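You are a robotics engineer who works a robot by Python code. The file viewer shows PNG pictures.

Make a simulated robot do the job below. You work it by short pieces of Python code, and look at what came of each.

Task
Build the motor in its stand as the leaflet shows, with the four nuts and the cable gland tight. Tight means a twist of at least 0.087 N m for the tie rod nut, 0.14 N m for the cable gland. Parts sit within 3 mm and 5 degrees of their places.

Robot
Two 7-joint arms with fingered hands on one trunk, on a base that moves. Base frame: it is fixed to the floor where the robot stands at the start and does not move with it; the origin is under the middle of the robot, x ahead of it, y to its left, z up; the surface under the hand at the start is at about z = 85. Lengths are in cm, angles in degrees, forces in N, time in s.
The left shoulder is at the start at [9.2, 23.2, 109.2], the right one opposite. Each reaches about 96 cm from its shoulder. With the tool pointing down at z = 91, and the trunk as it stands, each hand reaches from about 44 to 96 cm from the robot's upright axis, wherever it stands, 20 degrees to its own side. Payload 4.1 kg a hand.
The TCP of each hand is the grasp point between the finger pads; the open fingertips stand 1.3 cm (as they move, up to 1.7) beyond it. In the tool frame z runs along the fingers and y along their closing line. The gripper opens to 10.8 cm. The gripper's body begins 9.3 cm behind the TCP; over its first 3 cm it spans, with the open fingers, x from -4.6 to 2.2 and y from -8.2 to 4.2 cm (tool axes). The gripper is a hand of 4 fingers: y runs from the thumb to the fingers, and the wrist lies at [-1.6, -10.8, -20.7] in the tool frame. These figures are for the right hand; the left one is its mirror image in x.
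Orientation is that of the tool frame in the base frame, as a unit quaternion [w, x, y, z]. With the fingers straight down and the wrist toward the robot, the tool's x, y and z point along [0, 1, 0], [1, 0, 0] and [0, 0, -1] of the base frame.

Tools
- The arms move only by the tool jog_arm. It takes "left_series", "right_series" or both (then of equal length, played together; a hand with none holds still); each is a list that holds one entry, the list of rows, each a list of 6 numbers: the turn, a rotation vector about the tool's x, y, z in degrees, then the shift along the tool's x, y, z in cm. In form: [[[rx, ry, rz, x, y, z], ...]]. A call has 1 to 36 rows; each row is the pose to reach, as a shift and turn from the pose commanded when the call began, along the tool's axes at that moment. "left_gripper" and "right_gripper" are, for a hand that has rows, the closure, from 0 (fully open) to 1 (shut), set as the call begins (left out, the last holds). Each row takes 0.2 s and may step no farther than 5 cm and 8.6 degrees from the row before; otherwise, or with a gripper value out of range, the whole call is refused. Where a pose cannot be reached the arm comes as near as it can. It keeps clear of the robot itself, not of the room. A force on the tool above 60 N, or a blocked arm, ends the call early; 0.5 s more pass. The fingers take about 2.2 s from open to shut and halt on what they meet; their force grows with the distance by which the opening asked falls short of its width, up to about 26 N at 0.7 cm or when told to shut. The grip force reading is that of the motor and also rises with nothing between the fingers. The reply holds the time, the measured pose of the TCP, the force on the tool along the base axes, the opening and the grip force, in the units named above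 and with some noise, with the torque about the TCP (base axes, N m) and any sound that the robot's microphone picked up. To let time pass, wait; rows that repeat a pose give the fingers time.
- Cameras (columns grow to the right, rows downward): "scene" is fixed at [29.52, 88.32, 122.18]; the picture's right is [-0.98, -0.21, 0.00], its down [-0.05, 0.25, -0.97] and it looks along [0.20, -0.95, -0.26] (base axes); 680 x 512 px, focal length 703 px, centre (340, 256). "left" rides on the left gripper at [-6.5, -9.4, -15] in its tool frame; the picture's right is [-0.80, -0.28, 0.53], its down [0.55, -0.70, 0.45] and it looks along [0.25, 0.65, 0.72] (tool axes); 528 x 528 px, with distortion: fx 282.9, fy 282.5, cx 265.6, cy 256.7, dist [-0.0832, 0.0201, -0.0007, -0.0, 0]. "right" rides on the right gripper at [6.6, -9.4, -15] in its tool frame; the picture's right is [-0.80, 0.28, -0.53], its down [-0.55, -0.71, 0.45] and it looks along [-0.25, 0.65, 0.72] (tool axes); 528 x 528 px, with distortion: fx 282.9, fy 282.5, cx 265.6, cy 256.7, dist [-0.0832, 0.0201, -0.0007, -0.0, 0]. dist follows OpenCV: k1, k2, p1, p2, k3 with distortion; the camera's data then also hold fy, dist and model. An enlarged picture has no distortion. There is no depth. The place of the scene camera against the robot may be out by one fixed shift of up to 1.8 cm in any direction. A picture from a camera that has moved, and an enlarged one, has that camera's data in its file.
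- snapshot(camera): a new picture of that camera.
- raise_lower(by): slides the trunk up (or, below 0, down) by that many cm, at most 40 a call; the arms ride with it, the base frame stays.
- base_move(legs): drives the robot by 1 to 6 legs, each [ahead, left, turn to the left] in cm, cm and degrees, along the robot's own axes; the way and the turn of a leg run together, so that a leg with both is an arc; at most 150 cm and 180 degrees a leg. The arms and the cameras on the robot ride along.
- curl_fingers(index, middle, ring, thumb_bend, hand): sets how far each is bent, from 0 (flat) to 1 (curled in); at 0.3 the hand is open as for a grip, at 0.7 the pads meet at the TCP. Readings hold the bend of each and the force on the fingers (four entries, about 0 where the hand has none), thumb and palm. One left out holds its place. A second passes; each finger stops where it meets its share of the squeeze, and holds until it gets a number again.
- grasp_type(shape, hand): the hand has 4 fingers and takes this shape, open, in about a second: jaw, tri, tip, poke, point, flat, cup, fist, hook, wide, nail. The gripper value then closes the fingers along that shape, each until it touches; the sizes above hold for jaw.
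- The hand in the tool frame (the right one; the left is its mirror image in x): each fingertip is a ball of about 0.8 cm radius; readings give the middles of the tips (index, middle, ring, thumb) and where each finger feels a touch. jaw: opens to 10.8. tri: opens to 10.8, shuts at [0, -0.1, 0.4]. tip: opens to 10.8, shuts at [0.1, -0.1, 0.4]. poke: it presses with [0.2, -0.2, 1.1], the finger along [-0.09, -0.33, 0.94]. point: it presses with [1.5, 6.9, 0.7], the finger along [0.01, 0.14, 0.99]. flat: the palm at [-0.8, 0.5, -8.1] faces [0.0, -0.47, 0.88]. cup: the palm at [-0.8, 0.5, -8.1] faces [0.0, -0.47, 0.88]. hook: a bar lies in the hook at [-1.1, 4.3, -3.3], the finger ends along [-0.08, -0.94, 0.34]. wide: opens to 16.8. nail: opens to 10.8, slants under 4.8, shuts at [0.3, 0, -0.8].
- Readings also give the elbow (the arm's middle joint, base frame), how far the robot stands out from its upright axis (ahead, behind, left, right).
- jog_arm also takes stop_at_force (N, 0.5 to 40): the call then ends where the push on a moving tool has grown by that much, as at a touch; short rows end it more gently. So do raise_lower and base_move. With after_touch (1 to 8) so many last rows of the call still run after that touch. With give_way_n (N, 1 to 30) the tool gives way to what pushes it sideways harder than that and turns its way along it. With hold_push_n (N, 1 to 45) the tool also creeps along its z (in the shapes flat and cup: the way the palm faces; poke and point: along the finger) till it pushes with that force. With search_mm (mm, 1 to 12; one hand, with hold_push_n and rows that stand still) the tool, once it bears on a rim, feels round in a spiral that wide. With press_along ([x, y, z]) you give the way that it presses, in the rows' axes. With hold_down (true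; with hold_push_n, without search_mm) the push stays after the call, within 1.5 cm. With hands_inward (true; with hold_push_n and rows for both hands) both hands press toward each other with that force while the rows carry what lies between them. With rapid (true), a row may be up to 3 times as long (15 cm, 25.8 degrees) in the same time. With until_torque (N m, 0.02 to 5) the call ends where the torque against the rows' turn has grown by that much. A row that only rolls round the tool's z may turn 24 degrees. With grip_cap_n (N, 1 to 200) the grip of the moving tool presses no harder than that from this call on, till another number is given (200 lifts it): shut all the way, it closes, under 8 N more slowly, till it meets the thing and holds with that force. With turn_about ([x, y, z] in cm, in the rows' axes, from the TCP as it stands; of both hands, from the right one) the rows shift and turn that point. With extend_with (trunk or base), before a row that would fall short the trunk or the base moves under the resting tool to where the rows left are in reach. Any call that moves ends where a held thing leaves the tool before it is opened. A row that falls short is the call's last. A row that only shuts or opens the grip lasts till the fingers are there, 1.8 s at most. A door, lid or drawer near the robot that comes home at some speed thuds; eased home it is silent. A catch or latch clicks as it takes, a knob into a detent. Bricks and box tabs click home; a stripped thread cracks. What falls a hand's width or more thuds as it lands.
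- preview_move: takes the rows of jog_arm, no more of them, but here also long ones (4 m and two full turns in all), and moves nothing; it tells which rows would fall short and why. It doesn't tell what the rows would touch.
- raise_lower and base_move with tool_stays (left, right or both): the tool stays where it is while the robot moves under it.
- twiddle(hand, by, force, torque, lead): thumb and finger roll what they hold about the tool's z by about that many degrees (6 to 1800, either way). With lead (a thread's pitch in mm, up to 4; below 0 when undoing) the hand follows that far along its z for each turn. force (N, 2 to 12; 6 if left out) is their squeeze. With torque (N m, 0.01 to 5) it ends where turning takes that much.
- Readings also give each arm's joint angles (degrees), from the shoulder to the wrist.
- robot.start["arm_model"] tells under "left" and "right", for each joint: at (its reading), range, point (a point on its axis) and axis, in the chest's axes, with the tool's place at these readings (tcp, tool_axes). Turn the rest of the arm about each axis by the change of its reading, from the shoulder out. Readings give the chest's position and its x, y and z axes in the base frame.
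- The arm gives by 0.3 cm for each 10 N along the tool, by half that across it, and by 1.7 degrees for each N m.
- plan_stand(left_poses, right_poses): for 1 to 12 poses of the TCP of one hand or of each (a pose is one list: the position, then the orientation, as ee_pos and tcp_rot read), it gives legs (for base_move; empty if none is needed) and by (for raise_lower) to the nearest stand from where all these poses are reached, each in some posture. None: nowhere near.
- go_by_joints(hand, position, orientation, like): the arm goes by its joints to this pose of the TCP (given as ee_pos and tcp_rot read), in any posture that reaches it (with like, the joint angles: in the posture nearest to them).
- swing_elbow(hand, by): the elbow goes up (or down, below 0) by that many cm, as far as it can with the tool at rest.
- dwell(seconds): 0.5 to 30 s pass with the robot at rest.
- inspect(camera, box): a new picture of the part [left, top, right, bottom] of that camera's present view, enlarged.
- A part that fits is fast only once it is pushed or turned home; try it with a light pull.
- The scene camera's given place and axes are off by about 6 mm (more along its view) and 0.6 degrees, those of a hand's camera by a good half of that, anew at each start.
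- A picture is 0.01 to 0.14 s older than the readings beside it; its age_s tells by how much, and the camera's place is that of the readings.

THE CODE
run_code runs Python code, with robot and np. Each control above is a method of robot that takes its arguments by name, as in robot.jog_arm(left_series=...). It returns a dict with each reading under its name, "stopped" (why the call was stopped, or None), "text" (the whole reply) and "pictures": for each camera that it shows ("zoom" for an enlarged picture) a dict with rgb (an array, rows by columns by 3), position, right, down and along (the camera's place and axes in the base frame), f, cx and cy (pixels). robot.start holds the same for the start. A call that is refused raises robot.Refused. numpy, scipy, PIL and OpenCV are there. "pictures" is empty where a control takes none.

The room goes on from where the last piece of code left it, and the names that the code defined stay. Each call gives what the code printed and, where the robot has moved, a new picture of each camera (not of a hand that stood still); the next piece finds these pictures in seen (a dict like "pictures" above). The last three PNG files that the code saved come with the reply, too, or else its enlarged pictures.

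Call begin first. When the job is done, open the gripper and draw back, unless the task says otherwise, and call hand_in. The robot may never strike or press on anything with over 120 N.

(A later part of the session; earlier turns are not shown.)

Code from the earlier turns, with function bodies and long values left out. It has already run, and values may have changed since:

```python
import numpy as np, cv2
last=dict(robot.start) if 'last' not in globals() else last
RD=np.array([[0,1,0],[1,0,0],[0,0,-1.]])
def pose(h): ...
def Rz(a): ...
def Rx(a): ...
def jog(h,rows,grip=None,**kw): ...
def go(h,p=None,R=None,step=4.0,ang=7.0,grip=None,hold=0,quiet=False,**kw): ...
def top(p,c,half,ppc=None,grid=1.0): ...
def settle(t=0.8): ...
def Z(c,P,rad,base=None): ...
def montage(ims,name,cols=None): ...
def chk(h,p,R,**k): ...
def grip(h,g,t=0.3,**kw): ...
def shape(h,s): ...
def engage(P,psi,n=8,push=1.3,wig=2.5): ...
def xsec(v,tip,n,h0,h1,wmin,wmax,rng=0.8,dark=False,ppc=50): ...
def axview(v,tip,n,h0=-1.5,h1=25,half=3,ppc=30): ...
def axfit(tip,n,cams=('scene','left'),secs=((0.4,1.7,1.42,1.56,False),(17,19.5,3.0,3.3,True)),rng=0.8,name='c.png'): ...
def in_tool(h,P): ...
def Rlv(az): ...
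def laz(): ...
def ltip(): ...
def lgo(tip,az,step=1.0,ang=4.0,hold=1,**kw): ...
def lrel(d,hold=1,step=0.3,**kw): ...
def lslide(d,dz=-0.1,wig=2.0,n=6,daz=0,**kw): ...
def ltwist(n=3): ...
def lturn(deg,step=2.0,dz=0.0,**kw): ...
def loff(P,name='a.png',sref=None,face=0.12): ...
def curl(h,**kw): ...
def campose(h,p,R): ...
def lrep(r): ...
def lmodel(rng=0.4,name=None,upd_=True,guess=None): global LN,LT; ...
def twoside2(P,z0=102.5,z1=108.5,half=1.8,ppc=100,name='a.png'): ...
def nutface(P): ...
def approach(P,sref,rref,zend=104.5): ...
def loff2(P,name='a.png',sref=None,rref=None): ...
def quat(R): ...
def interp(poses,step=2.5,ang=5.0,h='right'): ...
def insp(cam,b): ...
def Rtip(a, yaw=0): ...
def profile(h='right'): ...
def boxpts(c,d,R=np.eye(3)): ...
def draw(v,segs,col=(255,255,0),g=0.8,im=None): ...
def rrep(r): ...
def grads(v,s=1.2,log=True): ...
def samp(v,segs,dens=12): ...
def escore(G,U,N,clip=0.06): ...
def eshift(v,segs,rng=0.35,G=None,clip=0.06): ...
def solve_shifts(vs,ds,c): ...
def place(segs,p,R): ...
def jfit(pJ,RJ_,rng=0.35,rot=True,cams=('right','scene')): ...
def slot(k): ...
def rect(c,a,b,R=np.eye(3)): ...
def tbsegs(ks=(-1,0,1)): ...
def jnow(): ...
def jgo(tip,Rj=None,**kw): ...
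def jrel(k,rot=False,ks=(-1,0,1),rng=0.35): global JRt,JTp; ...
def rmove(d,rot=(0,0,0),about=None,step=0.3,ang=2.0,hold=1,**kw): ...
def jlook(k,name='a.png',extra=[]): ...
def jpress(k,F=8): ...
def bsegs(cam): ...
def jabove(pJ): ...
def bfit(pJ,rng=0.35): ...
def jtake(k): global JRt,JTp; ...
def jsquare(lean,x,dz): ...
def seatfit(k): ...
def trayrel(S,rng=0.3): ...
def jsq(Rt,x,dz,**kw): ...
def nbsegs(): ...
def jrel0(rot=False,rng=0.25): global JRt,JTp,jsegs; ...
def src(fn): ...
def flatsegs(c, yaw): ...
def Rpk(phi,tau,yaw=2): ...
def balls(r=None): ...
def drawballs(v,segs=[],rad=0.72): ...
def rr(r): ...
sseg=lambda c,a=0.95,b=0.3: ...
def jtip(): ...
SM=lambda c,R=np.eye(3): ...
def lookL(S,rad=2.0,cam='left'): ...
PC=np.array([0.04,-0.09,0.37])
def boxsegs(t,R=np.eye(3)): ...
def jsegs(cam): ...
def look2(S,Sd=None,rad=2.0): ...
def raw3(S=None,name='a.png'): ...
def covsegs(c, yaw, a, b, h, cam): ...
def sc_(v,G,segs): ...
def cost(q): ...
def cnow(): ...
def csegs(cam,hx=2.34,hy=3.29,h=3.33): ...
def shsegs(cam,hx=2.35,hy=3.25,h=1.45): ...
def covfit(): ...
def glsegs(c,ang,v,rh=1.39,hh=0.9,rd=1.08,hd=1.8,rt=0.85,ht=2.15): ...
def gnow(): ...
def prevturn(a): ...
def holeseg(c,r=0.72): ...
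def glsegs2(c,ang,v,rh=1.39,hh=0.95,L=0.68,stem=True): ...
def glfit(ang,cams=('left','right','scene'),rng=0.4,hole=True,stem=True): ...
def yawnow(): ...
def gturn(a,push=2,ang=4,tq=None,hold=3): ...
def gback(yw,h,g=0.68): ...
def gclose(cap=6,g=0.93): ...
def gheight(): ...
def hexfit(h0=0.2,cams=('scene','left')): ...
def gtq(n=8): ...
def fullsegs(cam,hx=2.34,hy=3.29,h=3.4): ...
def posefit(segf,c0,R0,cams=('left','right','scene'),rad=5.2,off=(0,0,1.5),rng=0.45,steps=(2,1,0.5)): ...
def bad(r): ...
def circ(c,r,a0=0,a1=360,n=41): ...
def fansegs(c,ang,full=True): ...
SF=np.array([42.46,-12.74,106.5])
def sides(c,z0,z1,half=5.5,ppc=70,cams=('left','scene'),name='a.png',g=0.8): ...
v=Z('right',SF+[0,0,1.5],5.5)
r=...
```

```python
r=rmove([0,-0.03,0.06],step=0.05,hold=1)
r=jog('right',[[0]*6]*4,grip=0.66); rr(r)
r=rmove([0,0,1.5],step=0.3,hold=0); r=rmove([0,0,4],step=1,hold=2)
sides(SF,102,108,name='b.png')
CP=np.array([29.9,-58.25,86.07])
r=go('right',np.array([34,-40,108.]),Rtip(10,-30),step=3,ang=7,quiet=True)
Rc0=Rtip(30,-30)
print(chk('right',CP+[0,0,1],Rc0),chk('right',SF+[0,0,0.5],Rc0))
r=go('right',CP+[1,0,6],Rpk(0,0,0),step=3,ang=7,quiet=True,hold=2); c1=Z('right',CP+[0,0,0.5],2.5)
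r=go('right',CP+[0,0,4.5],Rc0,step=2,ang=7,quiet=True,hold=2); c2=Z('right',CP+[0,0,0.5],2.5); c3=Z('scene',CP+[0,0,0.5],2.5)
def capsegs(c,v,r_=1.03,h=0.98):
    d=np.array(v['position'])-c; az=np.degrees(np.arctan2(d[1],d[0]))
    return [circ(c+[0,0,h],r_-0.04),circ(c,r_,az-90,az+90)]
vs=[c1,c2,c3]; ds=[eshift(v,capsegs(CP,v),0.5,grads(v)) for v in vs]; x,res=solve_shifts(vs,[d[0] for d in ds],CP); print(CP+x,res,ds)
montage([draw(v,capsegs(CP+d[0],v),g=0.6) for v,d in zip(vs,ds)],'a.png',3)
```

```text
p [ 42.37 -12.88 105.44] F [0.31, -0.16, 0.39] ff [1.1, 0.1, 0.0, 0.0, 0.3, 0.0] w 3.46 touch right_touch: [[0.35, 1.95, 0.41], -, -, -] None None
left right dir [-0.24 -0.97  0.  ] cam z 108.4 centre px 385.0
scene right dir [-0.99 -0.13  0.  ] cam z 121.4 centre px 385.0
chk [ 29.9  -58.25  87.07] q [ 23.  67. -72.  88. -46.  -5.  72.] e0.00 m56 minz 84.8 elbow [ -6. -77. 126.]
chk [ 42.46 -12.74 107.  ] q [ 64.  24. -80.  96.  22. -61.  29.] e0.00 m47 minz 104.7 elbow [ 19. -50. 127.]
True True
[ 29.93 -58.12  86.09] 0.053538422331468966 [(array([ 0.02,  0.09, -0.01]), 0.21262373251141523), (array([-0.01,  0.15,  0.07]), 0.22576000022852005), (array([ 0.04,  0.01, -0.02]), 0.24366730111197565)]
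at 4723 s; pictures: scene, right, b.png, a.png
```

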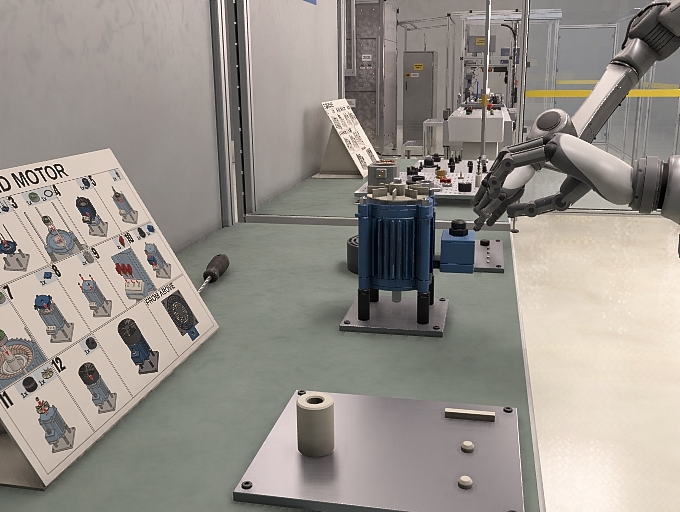

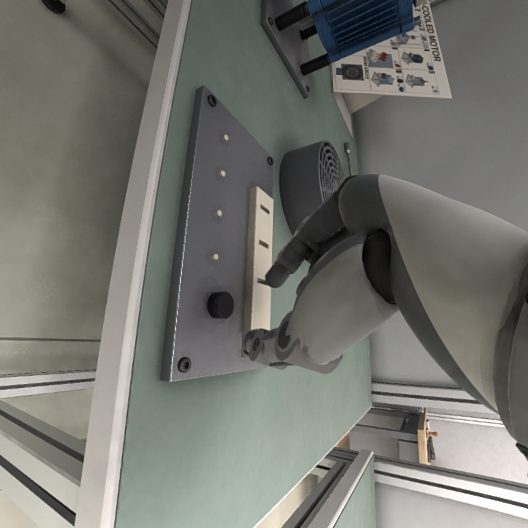

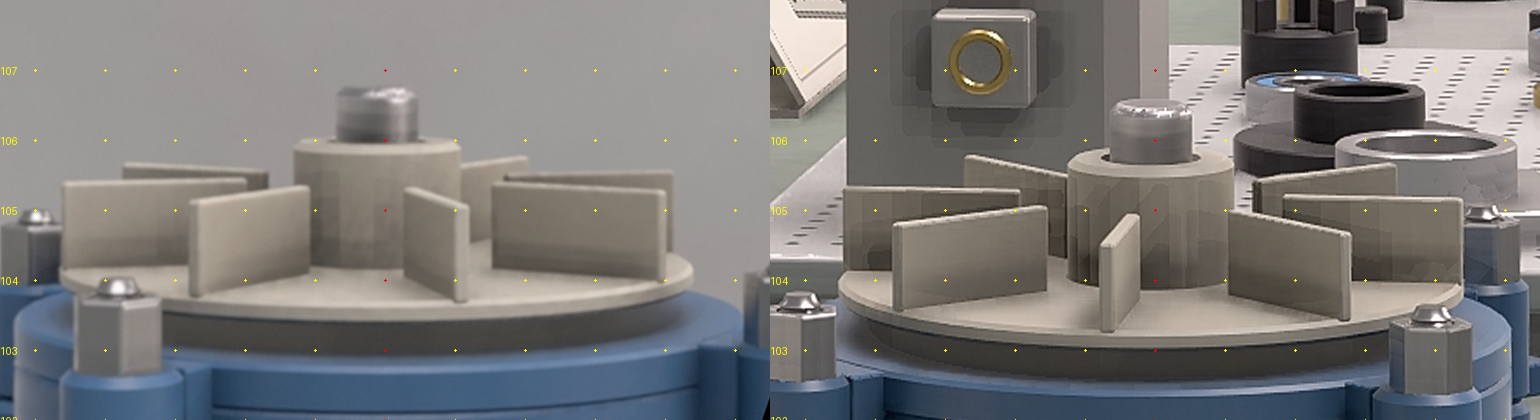

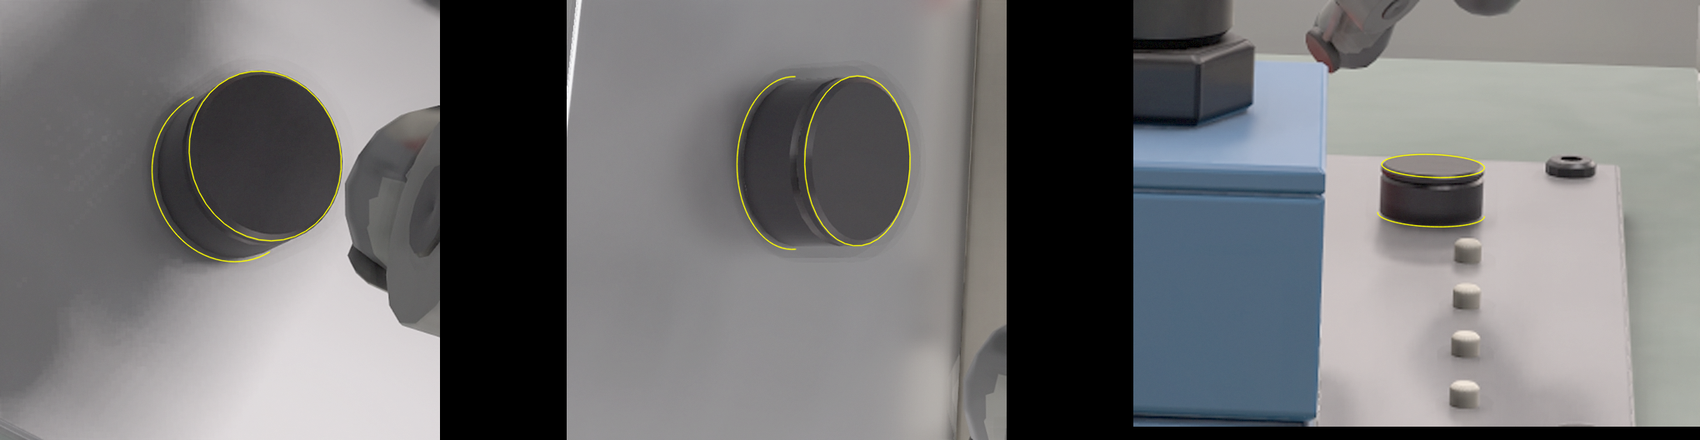

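```python
CP=np.array([29.93,-58.17,86.07])
r=grip('right',0.72,grip_cap_n=5)
Rc=Rz(-30)@Rx(3)@Rtip(32,0)
r=go('right',CP+[0,0,2.2]-Rc@PC,Rc,step=0.6,quiet=True,hold=3); print(balls())
b=np.mean(balls(),0); d=CP-b; d[2]=-0.7
r=rmove(d,step=0.15,hold=2,stop_at_force=2.5); print(balls())
r=rmove([0,0,-0.8],step=0.06,hold=0,stop_at_force=2.0); r=settle(0.5); rr(r); print(balls())
c2=Z('right',CP+[0,0,0.7],3); c3=Z('scene',CP+[0,0,0.7],3)
montage([drawballs(v,capsegs(CP,v,1.0)) for v in (c2,c3)],'a.png')
```

```text
grip 0.72 w 3.11 gf 0.0 ff [0.0, 0.1, 0.0, 0.0, 0.0, 0.0] tips [[-0.02, 2.34, 0.39], [-0.98, -0.36, -5.14], [-2.69, -0.76, -5.88], [-0.22, -2.36, 0.25]] F [0.4, -0.4, 0.2]
(array([ 31.2 , -56.11,  88.55]), array([ 28.95, -60.24,  88.55]))
(array([ 31.08, -56.04,  87.9 ]), array([ 28.83, -60.17,  87.9 ]))
p [ 29.75 -57.93  87.39] F [0.15, -0.12, 1.3] ff [0.1, 0.0, 0.0, 0.1, 1.0, 0.0] w 3.08 touch right_touch: [-, -, -, [0.24, -2.65, 1.34]] None None
(array([ 31.11, -56.  ,  87.18]), array([ 28.79, -60.06,  87.06]))
at 4732 s; pictures: scene, right, a.png
```

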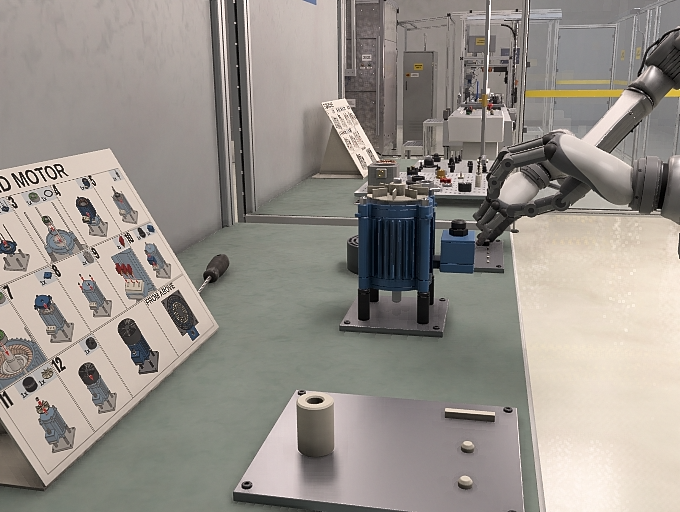

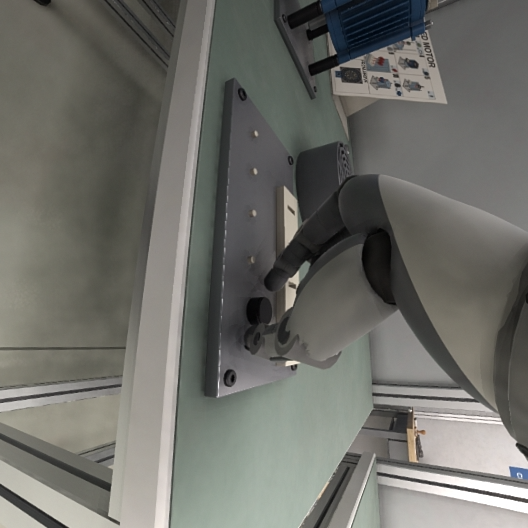

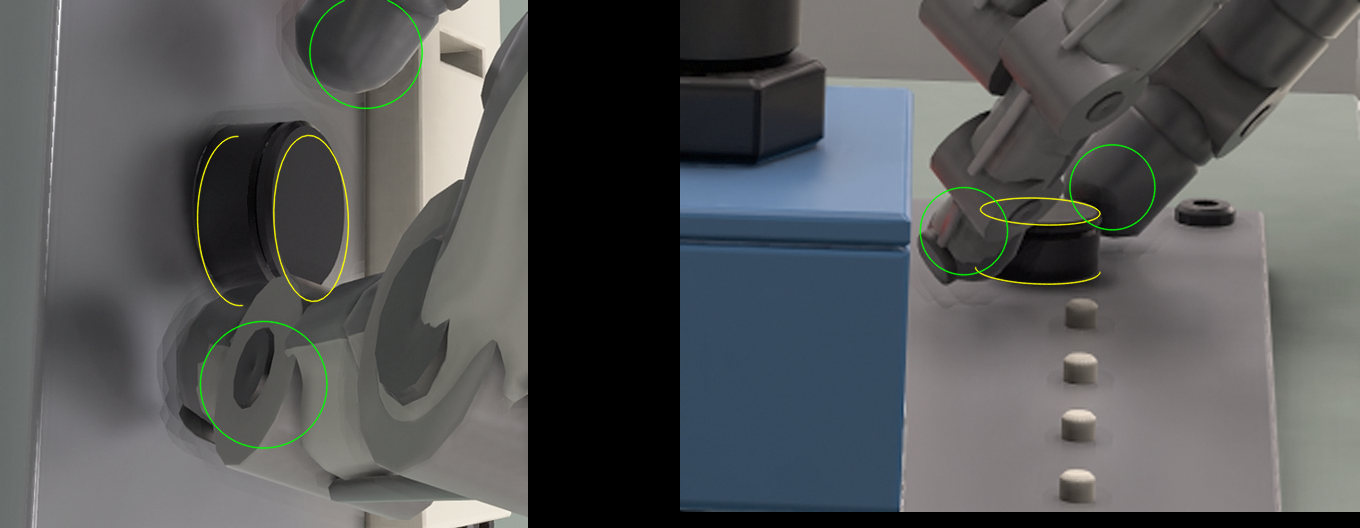

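```python
ax=Rz(-30)@np.array([1.,0,0])
r=rmove([0.0,-0.05,0],rot=-2.6*ax,about=[0.24,-2.65,1.34],ang=0.9,hold=3); rr(r); print(balls())
R=pose('right')[1]; dn=[float(a) for a in R.T@np.array([0,0,-1.])]
r=jog('right',[[0]*6]*4,hold_push_n=2,press_along=dn); rr(r)
r=jog('right',[[0]*6]*10,grip=0.95,grip_cap_n=4,hold_push_n=2,press_along=dn); rr(r)
r=rmove([0,0,0.8],step=0.15,hold=3); rr(r)
c2=Z('right',CP+[0,0,1.2],3); c3=Z('scene',CP+[0,0,1.2],3)
montage([draw(v,[],g=0.6) for v in (c2,c3)],'a.png')
```

```text
p [ 29.7  -58.06  87.31] F [-0.27, -0.07, 0.73] ff [0.4, 0.1, 0.0, 0.0, 0.0, 0.0] w 3.12 touch right_touch: [[0.28, 2.49, 1.28], -, -, -] None None
(array([ 31.06, -56.14,  87.  ]), array([ 28.72, -60.2 ,  87.08]))
p [ 29.63 -58.06  87.38] F [-0.24, 0.21, 1.69] ff [3.5, 0.0, 0.0, 0.0, 0.0, 0.0] w 2.76 touch right_touch: [[0.35, 2.45, 1.5], -, -, -] None None
p [ 29.66 -58.07  87.4 ] F [-0.13, -0.05, 2.33] ff [5.7, 0.1, 0.0, 0.1, 4.8, 0.0] w 1.29 touch right_touch: [[0.06, 1.21, 0.72], -, -, [-0.03, -1.07, 0.47]] None None
p [ 29.72 -58.09  88.2 ] F [0.21, 0.32, -0.05] ff [3.8, 0.1, 0.0, 0.0, 3.8, 0.1] w 1.37 touch right_touch: [[0.01, 0.97, 0.5], -, -, [0.04, -0.98, 0.5]] None None
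at 4739 s; pictures: scene, right, a.png
```

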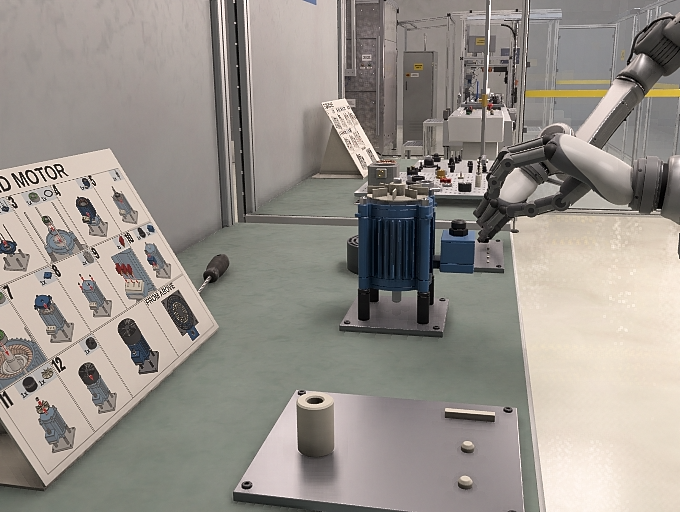

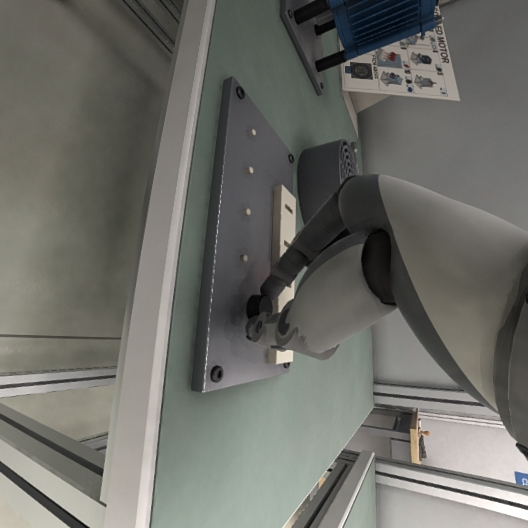

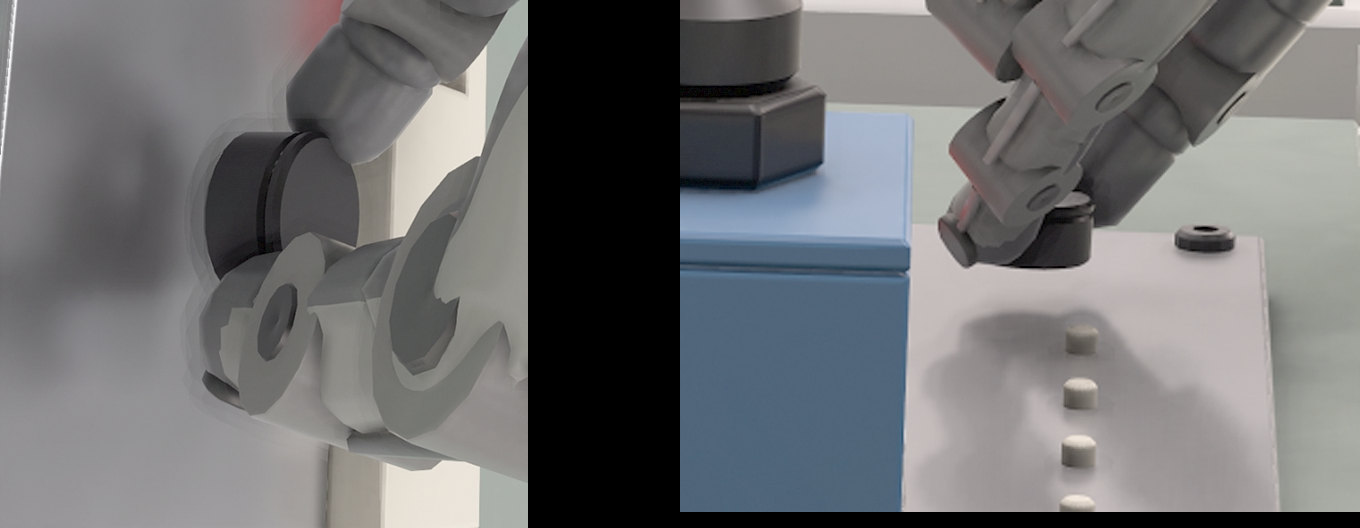

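```python
r=settle(3); rr(r)
p,R=pose('right'); KT=np.array([0.03,0,0.5])+R.T@np.array([0,0,-0.82]); Rk=Rz(-20)@R
r=rmove([0,1,5],step=0.8,hold=0); r=settle(0.5); rr(r)
if r['right_gripper_width']>1.0:
    r=go('right',np.array([36,-38,108.]),R,step=1.6,quiet=True); 
    r=go('right',SF+[0,-3,4]-Rk@KT,Rk,step=1.6,ang=3,quiet=True)
    r=go('right',SF+[0,0,1.1]-Rk@KT,Rk,step=0.5,quiet=True,hold=4,stop_at_force=3); rr(r)
    sides(SF,105,110,half=3,ppc=120,g=0.6)
```

```text
p [ 29.72 -58.08  88.2 ] F [-0.03, 0.01, -0.08] ff [3.9, 0.0, 0.1, 0.0, 3.7, 0.0] w 1.37 touch right_touch: [[-0.01, 0.92, 0.48], -, -, [-0.01, -0.96, 0.45]] None None
p [ 29.76 -57.01  92.99] F [-0.09, 0.08, 0.16] ff [3.8, 0.0, 0.0, 0.0, 3.7, 0.1] w 1.33 touch right_touch: [[-0.03, 0.94, 0.52], -, -, [0.01, -0.92, 0.55]] None None
p [ 42.29 -12.8  108.85] F [0.13, 0.11, -0.05] ff [0.1, 0.0, 0.0, 0.1, 0.0, 0.0] w 0.55 touch  None None
left right dir [-0.24 -0.97  0.  ] cam z 108.2 centre px 360
scene right dir [-0.99 -0.13  0.  ] cam z 121.4 centre px 360
at 4757 s; pictures: scene, right, a.png
```

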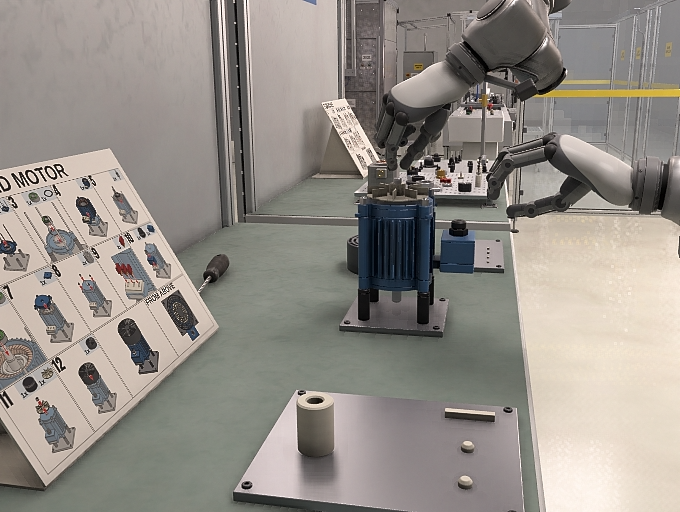

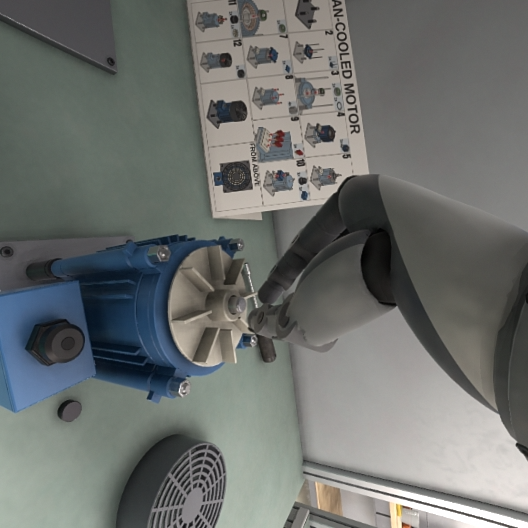

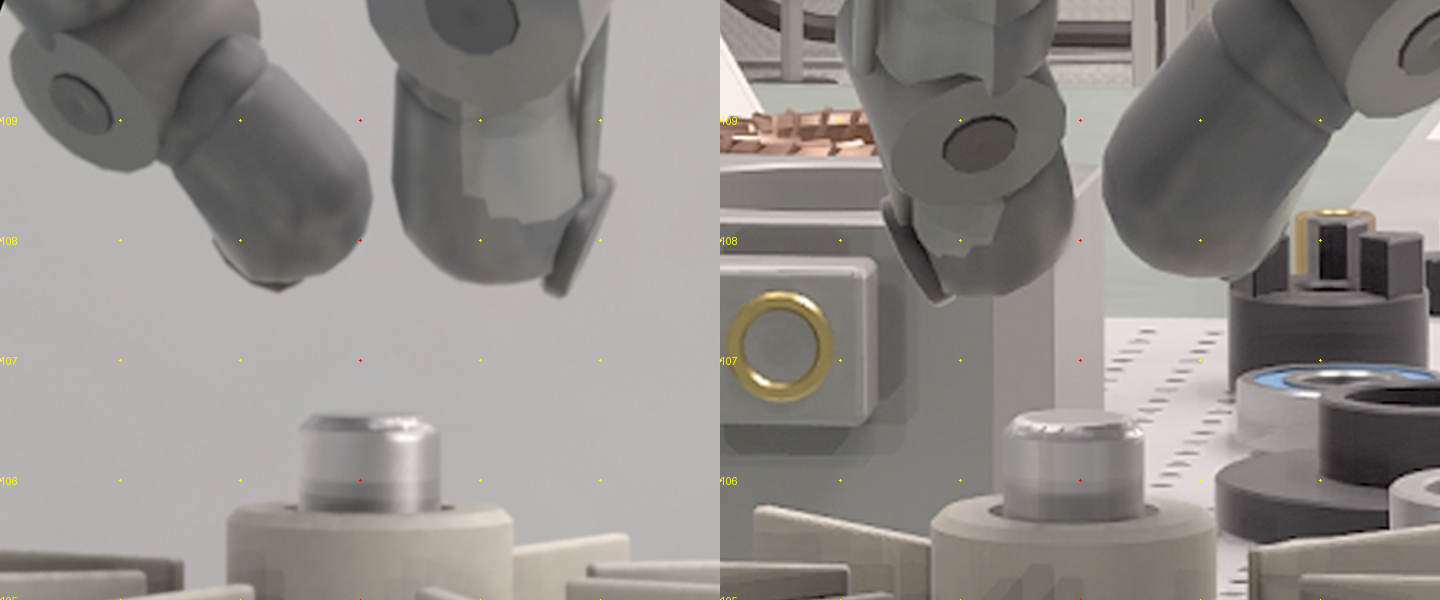

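```python
v=seen['right']
z=robot.inspect(camera='right',box=[44,386,94,436])['pictures']['zoom']
d=np.array(z['along'])+np.array(z['right'])*(264-z['cx'])/z['f']+np.array(z['down'])*(264-z['cy'])/z['f']
o=np.array(z['position']); P=o+d*(85.75-o[2])/d[2]; print(P)
r=go('right',np.array([38,-22,112.]),Rk,step=2,quiet=True)
r=go('right',np.array([P[0]+1,P[1]-5,97.]),Rpk(0,0,0),step=2.5,ang=6,quiet=True,hold=2)
c1=Z('right',P,3); c3=Z('scene',P,3)
montage([draw(z,[],g=0.6),draw(c1,[],g=0.6),draw(c3,[],g=0.6)],'a.png',3)
```

```text
[ 39.46 -22.76  85.75]
at 4762 s; pictures: scene, right, a.png
```

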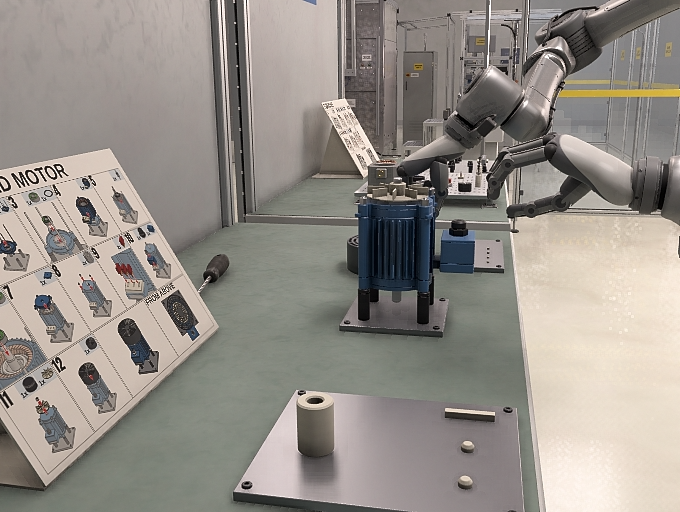

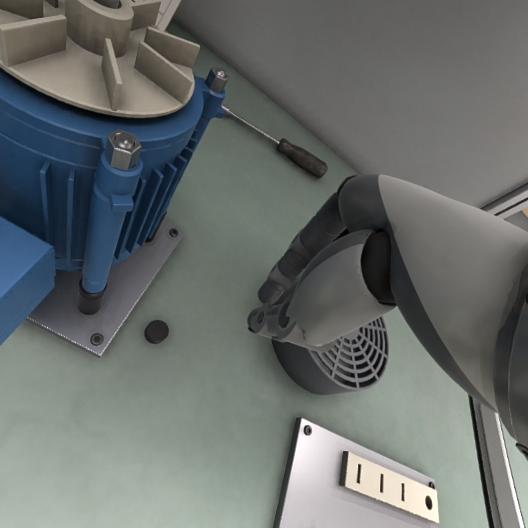

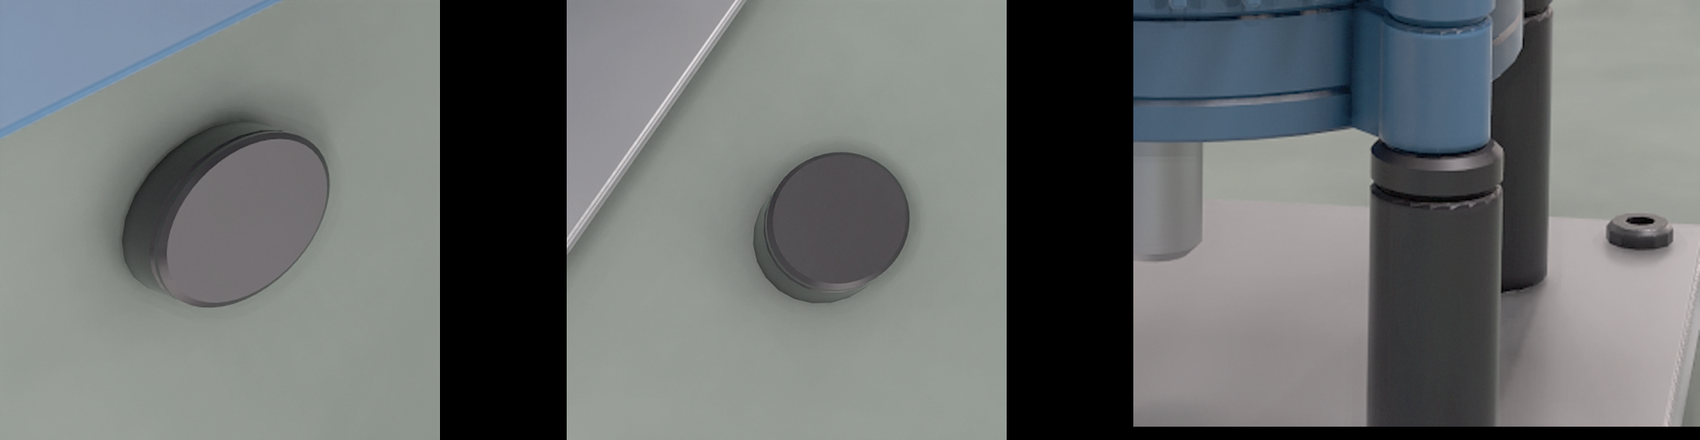

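```python
CP=np.array([39.4,-23.2,85.25]); vs=[z,c1]
for it in range(2):
    ds=[eshift(v,capsegs(CP,v,1.0,0.96),0.9,grads(v)) for v in vs]; 
    d=ds[1][0]; los=CP-np.array(c1['position']); los/=np.linalg.norm(los); CP=CP+d-los*d[2]/los[2]; print(CP,ds)
r=shape('right','nail'); r=grip('right',0.72,grip_cap_n=5)
t=np.array(last['right_fingertips']); PN=(t[0]+t[3])/2; print(PN)
Rn=Rz(12)@RD
r=go('right',CP+[0,0,4.5]-Rn@PN,Rn,step=0.8,ang=4,quiet=True,hold=3,stop_at_force=3); rr(r); print(balls())
c2=Z('right',CP+[0,0,2],4)
d=eshift(c2,capsegs(CP,c2,1.0,0.96),0.5,grads(c2)); print(d)
montage([drawballs(c2,capsegs(CP,c2,1.0,0.96),0.8)],'a.png')
```

```text
[ 38.96 -23.18  85.25] [(array([0.12, 0.53, 0.19]), 0.22941916140380206), (array([-0.34, -0.01, -0.3 ]), 0.23416957197845417)]
[ 38.96 -23.2   85.25] [(array([0.36, 0.75, 0.61]), 0.22265805614292242), (array([ 0.01, -0.01,  0.01]), 0.23846751149966713)]
grip 0.72 w 3.04 gf 0.1 ff [0.1, 0.1, 0.0, 0.0, 0.0, 0.0] tips [[0.11, 2.29, -0.86], [-0.89, -0.35, -5.11], [-2.68, -0.75, -5.95], [-0.04, -2.43, -0.95]] F [0.1, 0.2, -0.2]
[ 0.04 -0.07 -0.91]
p [ 38.92 -23.13  88.68] F [0.23, 0.16, 0.01] ff [0.1, 0.0, 0.0, 0.0, 0.0, 0.0] w 3.04 touch  None None
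(array([ 41.14, -22.54,  89.54]), array([ 36.55, -23.67,  89.63]))
(array([-0.21,  0.11, -0.21]), 0.22799875259542773)
at 4770 s; pictures: scene, right, a.png
```

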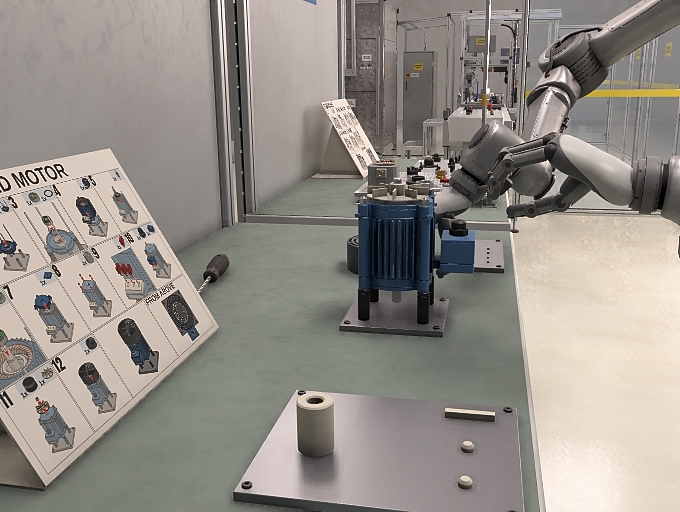

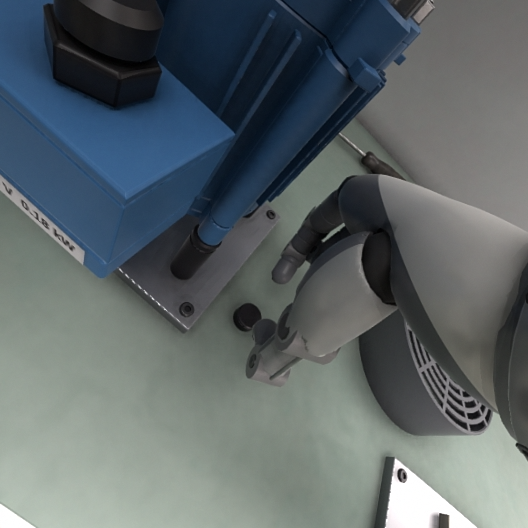

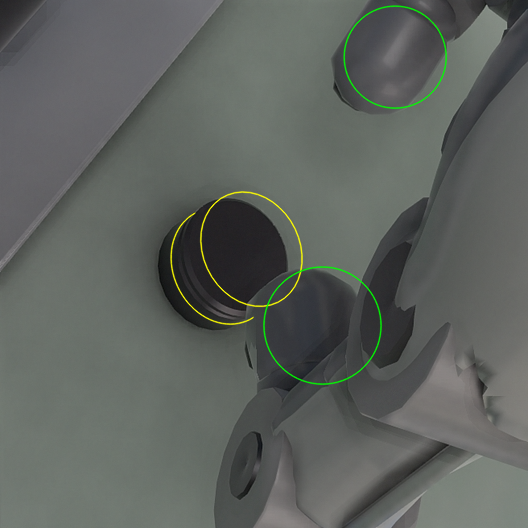

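```python
r=rmove([0,-0.03,-2.4],step=0.25,hold=2,stop_at_force=2.5); rr(r); print(balls())
if not r['stopped']:
    r=rmove([0,0,-1.3],step=0.08,hold=0,stop_at_force=2.2); r=settle(0.5); rr(r); print(balls())
c2=Z('right',CP+[0,0,0.7],3.2); c3=Z('scene',CP+[0,0,1],4)
d=eshift(c2,capsegs(CP,c2,1.0,0.96),0.5,grads(c2)); print(d)
montage([drawballs(c2,capsegs(CP+d[0],c2,1.0,0.96),0.8),drawballs(c3,[],0.8)],'a.png')
```

```text
p [ 38.83 -23.14  86.21] F [-0.07, -0.39, -0.32] ff [0.0, 0.1, 0.0, 0.1, 0.1, 0.0] w 3.04 touch  None None
(array([ 41.05, -22.56,  87.07]), array([ 36.46, -23.68,  87.16]))
p [ 38.92 -23.26  85.14] F [-0.34, 0.15, 0.02] ff [0.0, 0.0, 0.1, 0.0, 0.1, 0.0] w 3.05 touch  None None
(array([ 41.14, -22.68,  86.  ]), array([ 36.55, -23.8 ,  86.09]))
(array([-0.04,  0.1 , -0.05]), 0.2220161581862984)
at 4777 s; pictures: scene, right, a.png
```

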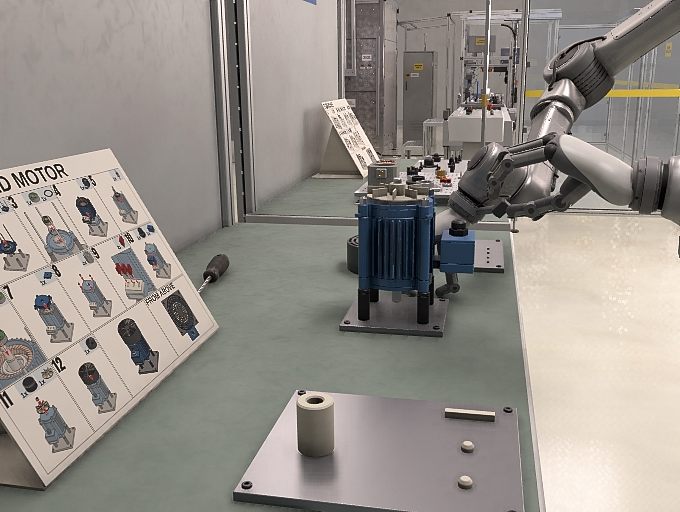

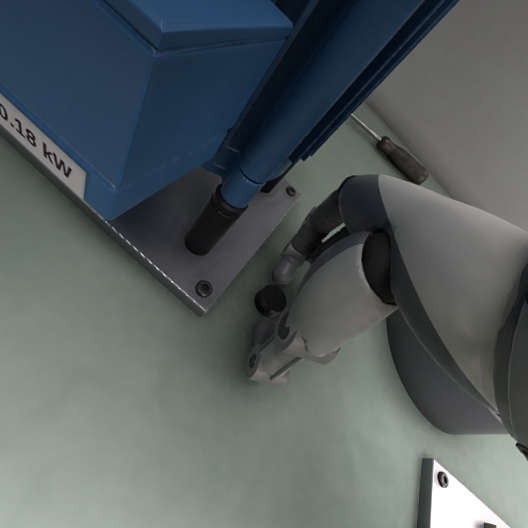

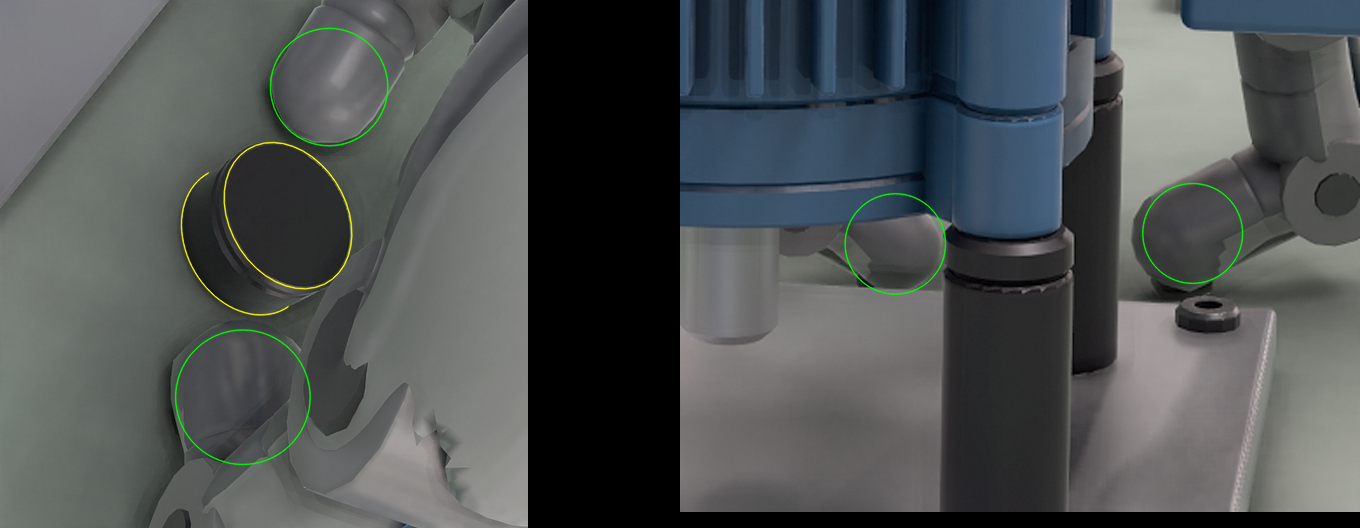

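```python
r=rmove([0.05,0.12,0],step=0.07,hold=2)
r=jog('right',[[0]*6]*5,hold_push_n=3); rr(r)
r=jog('right',[[0]*6]*10,grip=1.0,grip_cap_n=5,hold_push_n=3); rr(r)
r=rmove([0,0,1.6],step=0.8,hold=3); rr(r)
c2=Z('right',CP+[0,0,2],2.5); ims=[draw(c2,[],g=0.55)]
r=settle(4); rr(r)
r=rmove([-4.5,-2.5,0.5],step=0.8,hold=3); rr(r)
c=pose('right')[0]+pose('right')[1]@PN
ims+=[draw(Z(cm,c-[0,0,0.3],2.5),[],g=0.55) for cm in ('right','scene')]
montage(ims,'a.png',3)
```

```text
p [ 39.01 -23.25  85.08] F [0.17, -0.9, 3.5] ff [2.9, 0.0, 0.1, 0.0, 0.1, 0.1] w 2.98 touch right_touch: [[0.45, 1.95, 0.09], -, -, -] None None
p [ 39.06 -23.14  84.99] F [1.24, 0.03, 2.5] ff [6.7, 0.0, 0.0, 0.0, 3.9, 0.0] w 1.63 touch right_touch: [[0.34, 1.27, -0.43], -, -, [0.13, -0.74, -0.91]] None None
p [ 38.95 -23.19  86.51] F [-0.53, -0.16, -0.3] ff [2.3, 0.0, 0.1, 0.0, 2.3, 0.1] w 1.63 touch right_touch: [[0.12, 0.96, -0.89], -, -, [0.14, -0.79, -0.89]] None None
p [ 38.94 -23.19  86.51] F [0.0, -0.11, -0.16] ff [2.3, 0.0, 0.0, 0.0, 2.3, 0.1] w 1.63 touch right_touch: [[0.12, 1.16, -0.91], -, -, [0.05, -0.85, -0.88]] None None
p [ 34.45 -25.59  86.98] F [-0.19, 0.3, 0.17] ff [2.3, 0.1, 0.0, 0.0, 2.2, 0.1] w 1.63 touch right_touch: [[0.01, 1.06, -0.85], -, -, [0.03, -0.76, -0.92]] None None
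at 4789 s; pictures: scene, right, a.png
```

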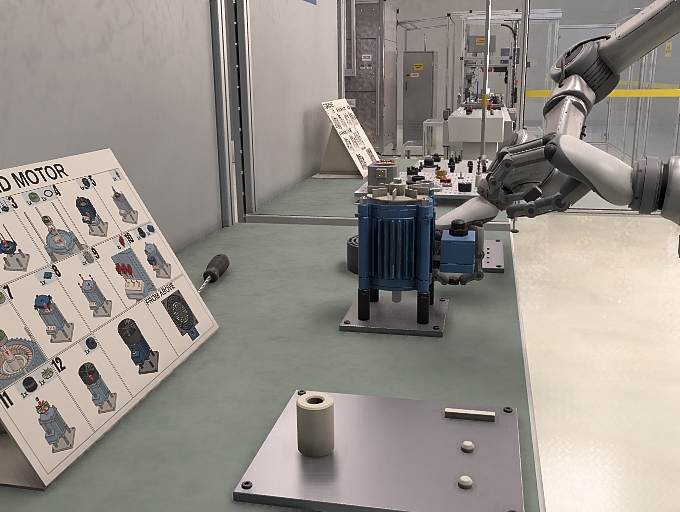

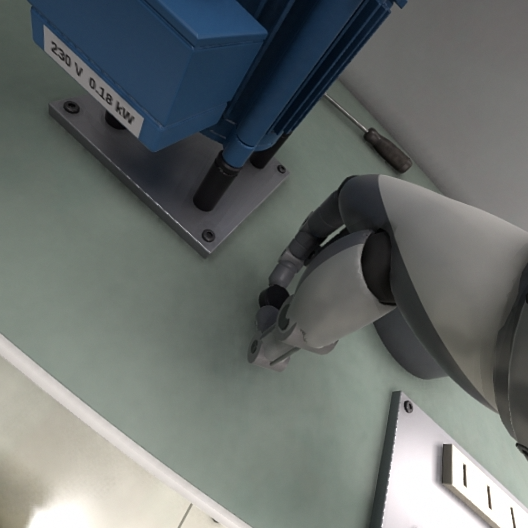

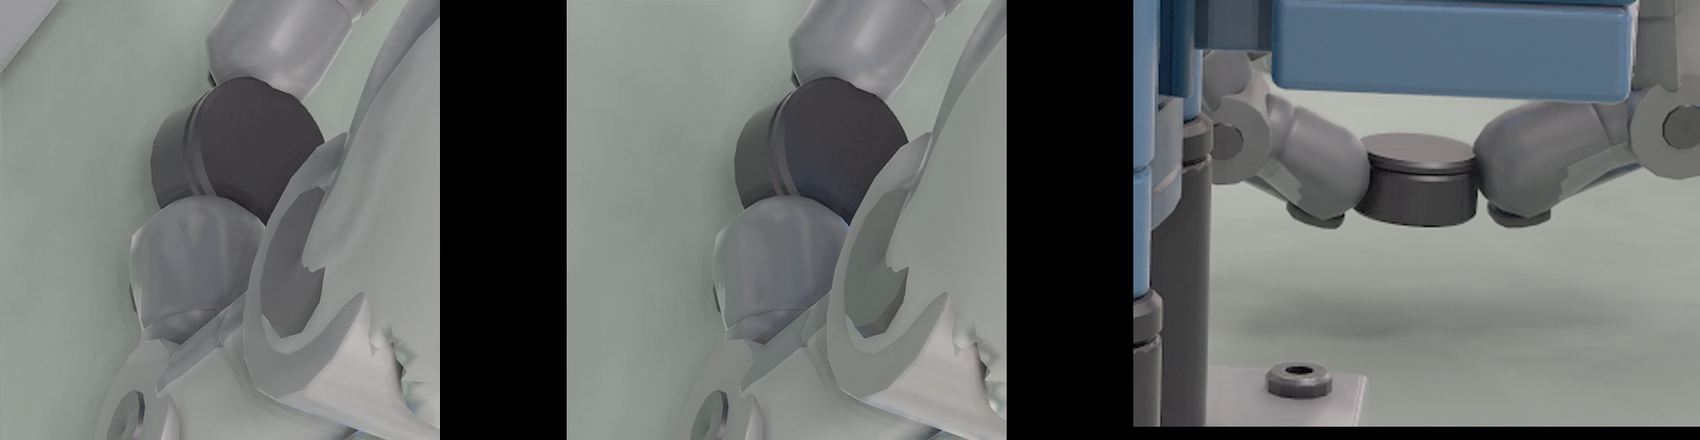

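```python
def inhand(): return robot.inspect(camera='right',box=[243,268,303,328])['pictures']['zoom']['rgb']
A=inhand()
for d in ([0,-5,0],[2,0,2],[-2,5,0],[0,0,-2],[0,-5,0],[0,0,2],[0,0,-2]):
    r=rmove(d,step=1.0,hold=1)
r=settle(6); rr(r)
B=inhand()
g=lambda a:np.clip(255*(a/255.)**0.55,0,255).astype(np.uint8)
montage([g(A),g(B),np.clip(128+4*(g(A).astype(int)-g(B)),0,255).astype(np.uint8)],'a.png',3)
```

```text
p [ 34.33 -30.59  86.87] F [-0.05, -0.09, -0.01] ff [2.5, 0.1, 0.1, 0.0, 2.6, 0.1] w 1.71 touch right_touch: [[0.02, 1.04, -0.87], -, -, [0.06, -0.74, -1.01]] None None
at 4803 s; pictures: scene, right, a.png
```

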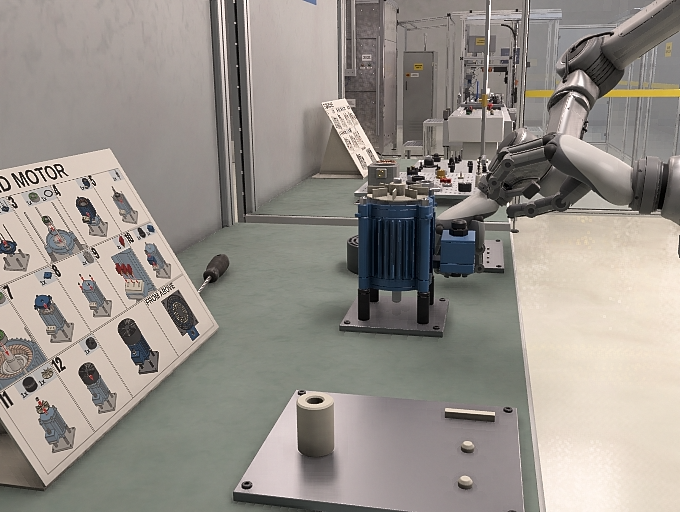

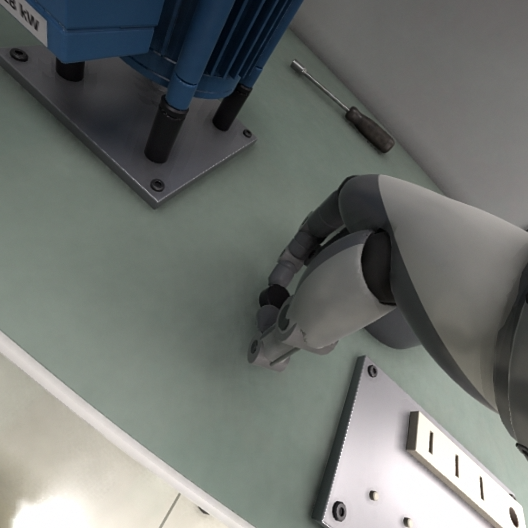

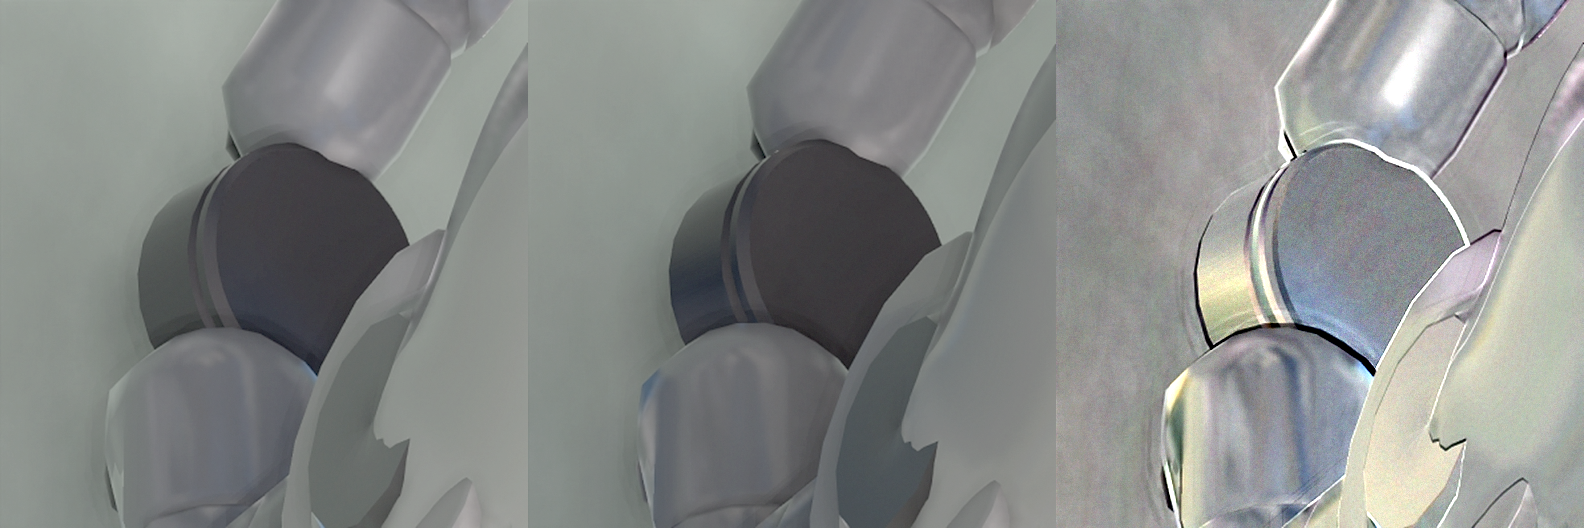

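```python
p,R=pose('right'); KN=np.array([0.05,0.15,-0.1]); Rk=Rz(26)@R
r=go('right',np.array([36,-28,98.]),R,step=1.2,quiet=True); rr(r)
if not r['stopped'] and r['right_gripper_width']>1.2:
    r=go('right',np.array([38,-24,109.5]),Rk,step=1.2,ang=3,quiet=True); rr(r)
if not r['stopped'] and r['right_gripper_width']>1.2:
    r=go('right',SF+[0,0,2.5]-Rk@KN,Rk,step=1.0,quiet=True); rr(r)
    r=go('right',SF+[0,0,1.0]-Rk@KN,Rk,step=0.3,quiet=True,hold=4,stop_at_force=3); rr(r)
sides(SF,105,110,half=3,ppc=120,g=0.6)
```

```text
p [ 36.16 -28.18  98.22] F None ff [2.6, 0.0, 0.0, 0.0, 2.5, 0.1] w 1.71 touch right_touch: [[0.11, 1.12, -0.8], -, -, [0.06, -0.78, -1.05]] None None
p [ 37.78 -23.95 109.5 ] F None ff [2.5, 0.2, 0.0, 0.1, 2.5, 0.1] w 1.71 touch right_touch: [[0.13, 1.15, -0.91], -, -, [0.15, -0.77, -0.95]] None None
p [ 42.62 -12.66 108.82] F None ff [2.5, 0.0, 0.0, 0.0, 2.5, 0.0] w 1.71 touch right_touch: [[0.13, 1.09, -0.98], -, -, [0.15, -0.83, -0.94]] None None
p [ 42.4  -12.99 107.45] F [-0.12, 0.01, 0.05] ff [2.5, 0.0, 0.0, 0.0, 2.5, 0.0] w 1.71 touch right_touch: [[0.06, 1.12, -0.9], -, -, [0.14, -0.8, -1.02]] None None
left right dir [-0.24 -0.97  0.  ] cam z 108.2 centre px 360
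scene right dir [-0.99 -0.13  0.  ] cam z 121.4 centre px 360
at 4813 s; pictures: scene, right, a.png
```

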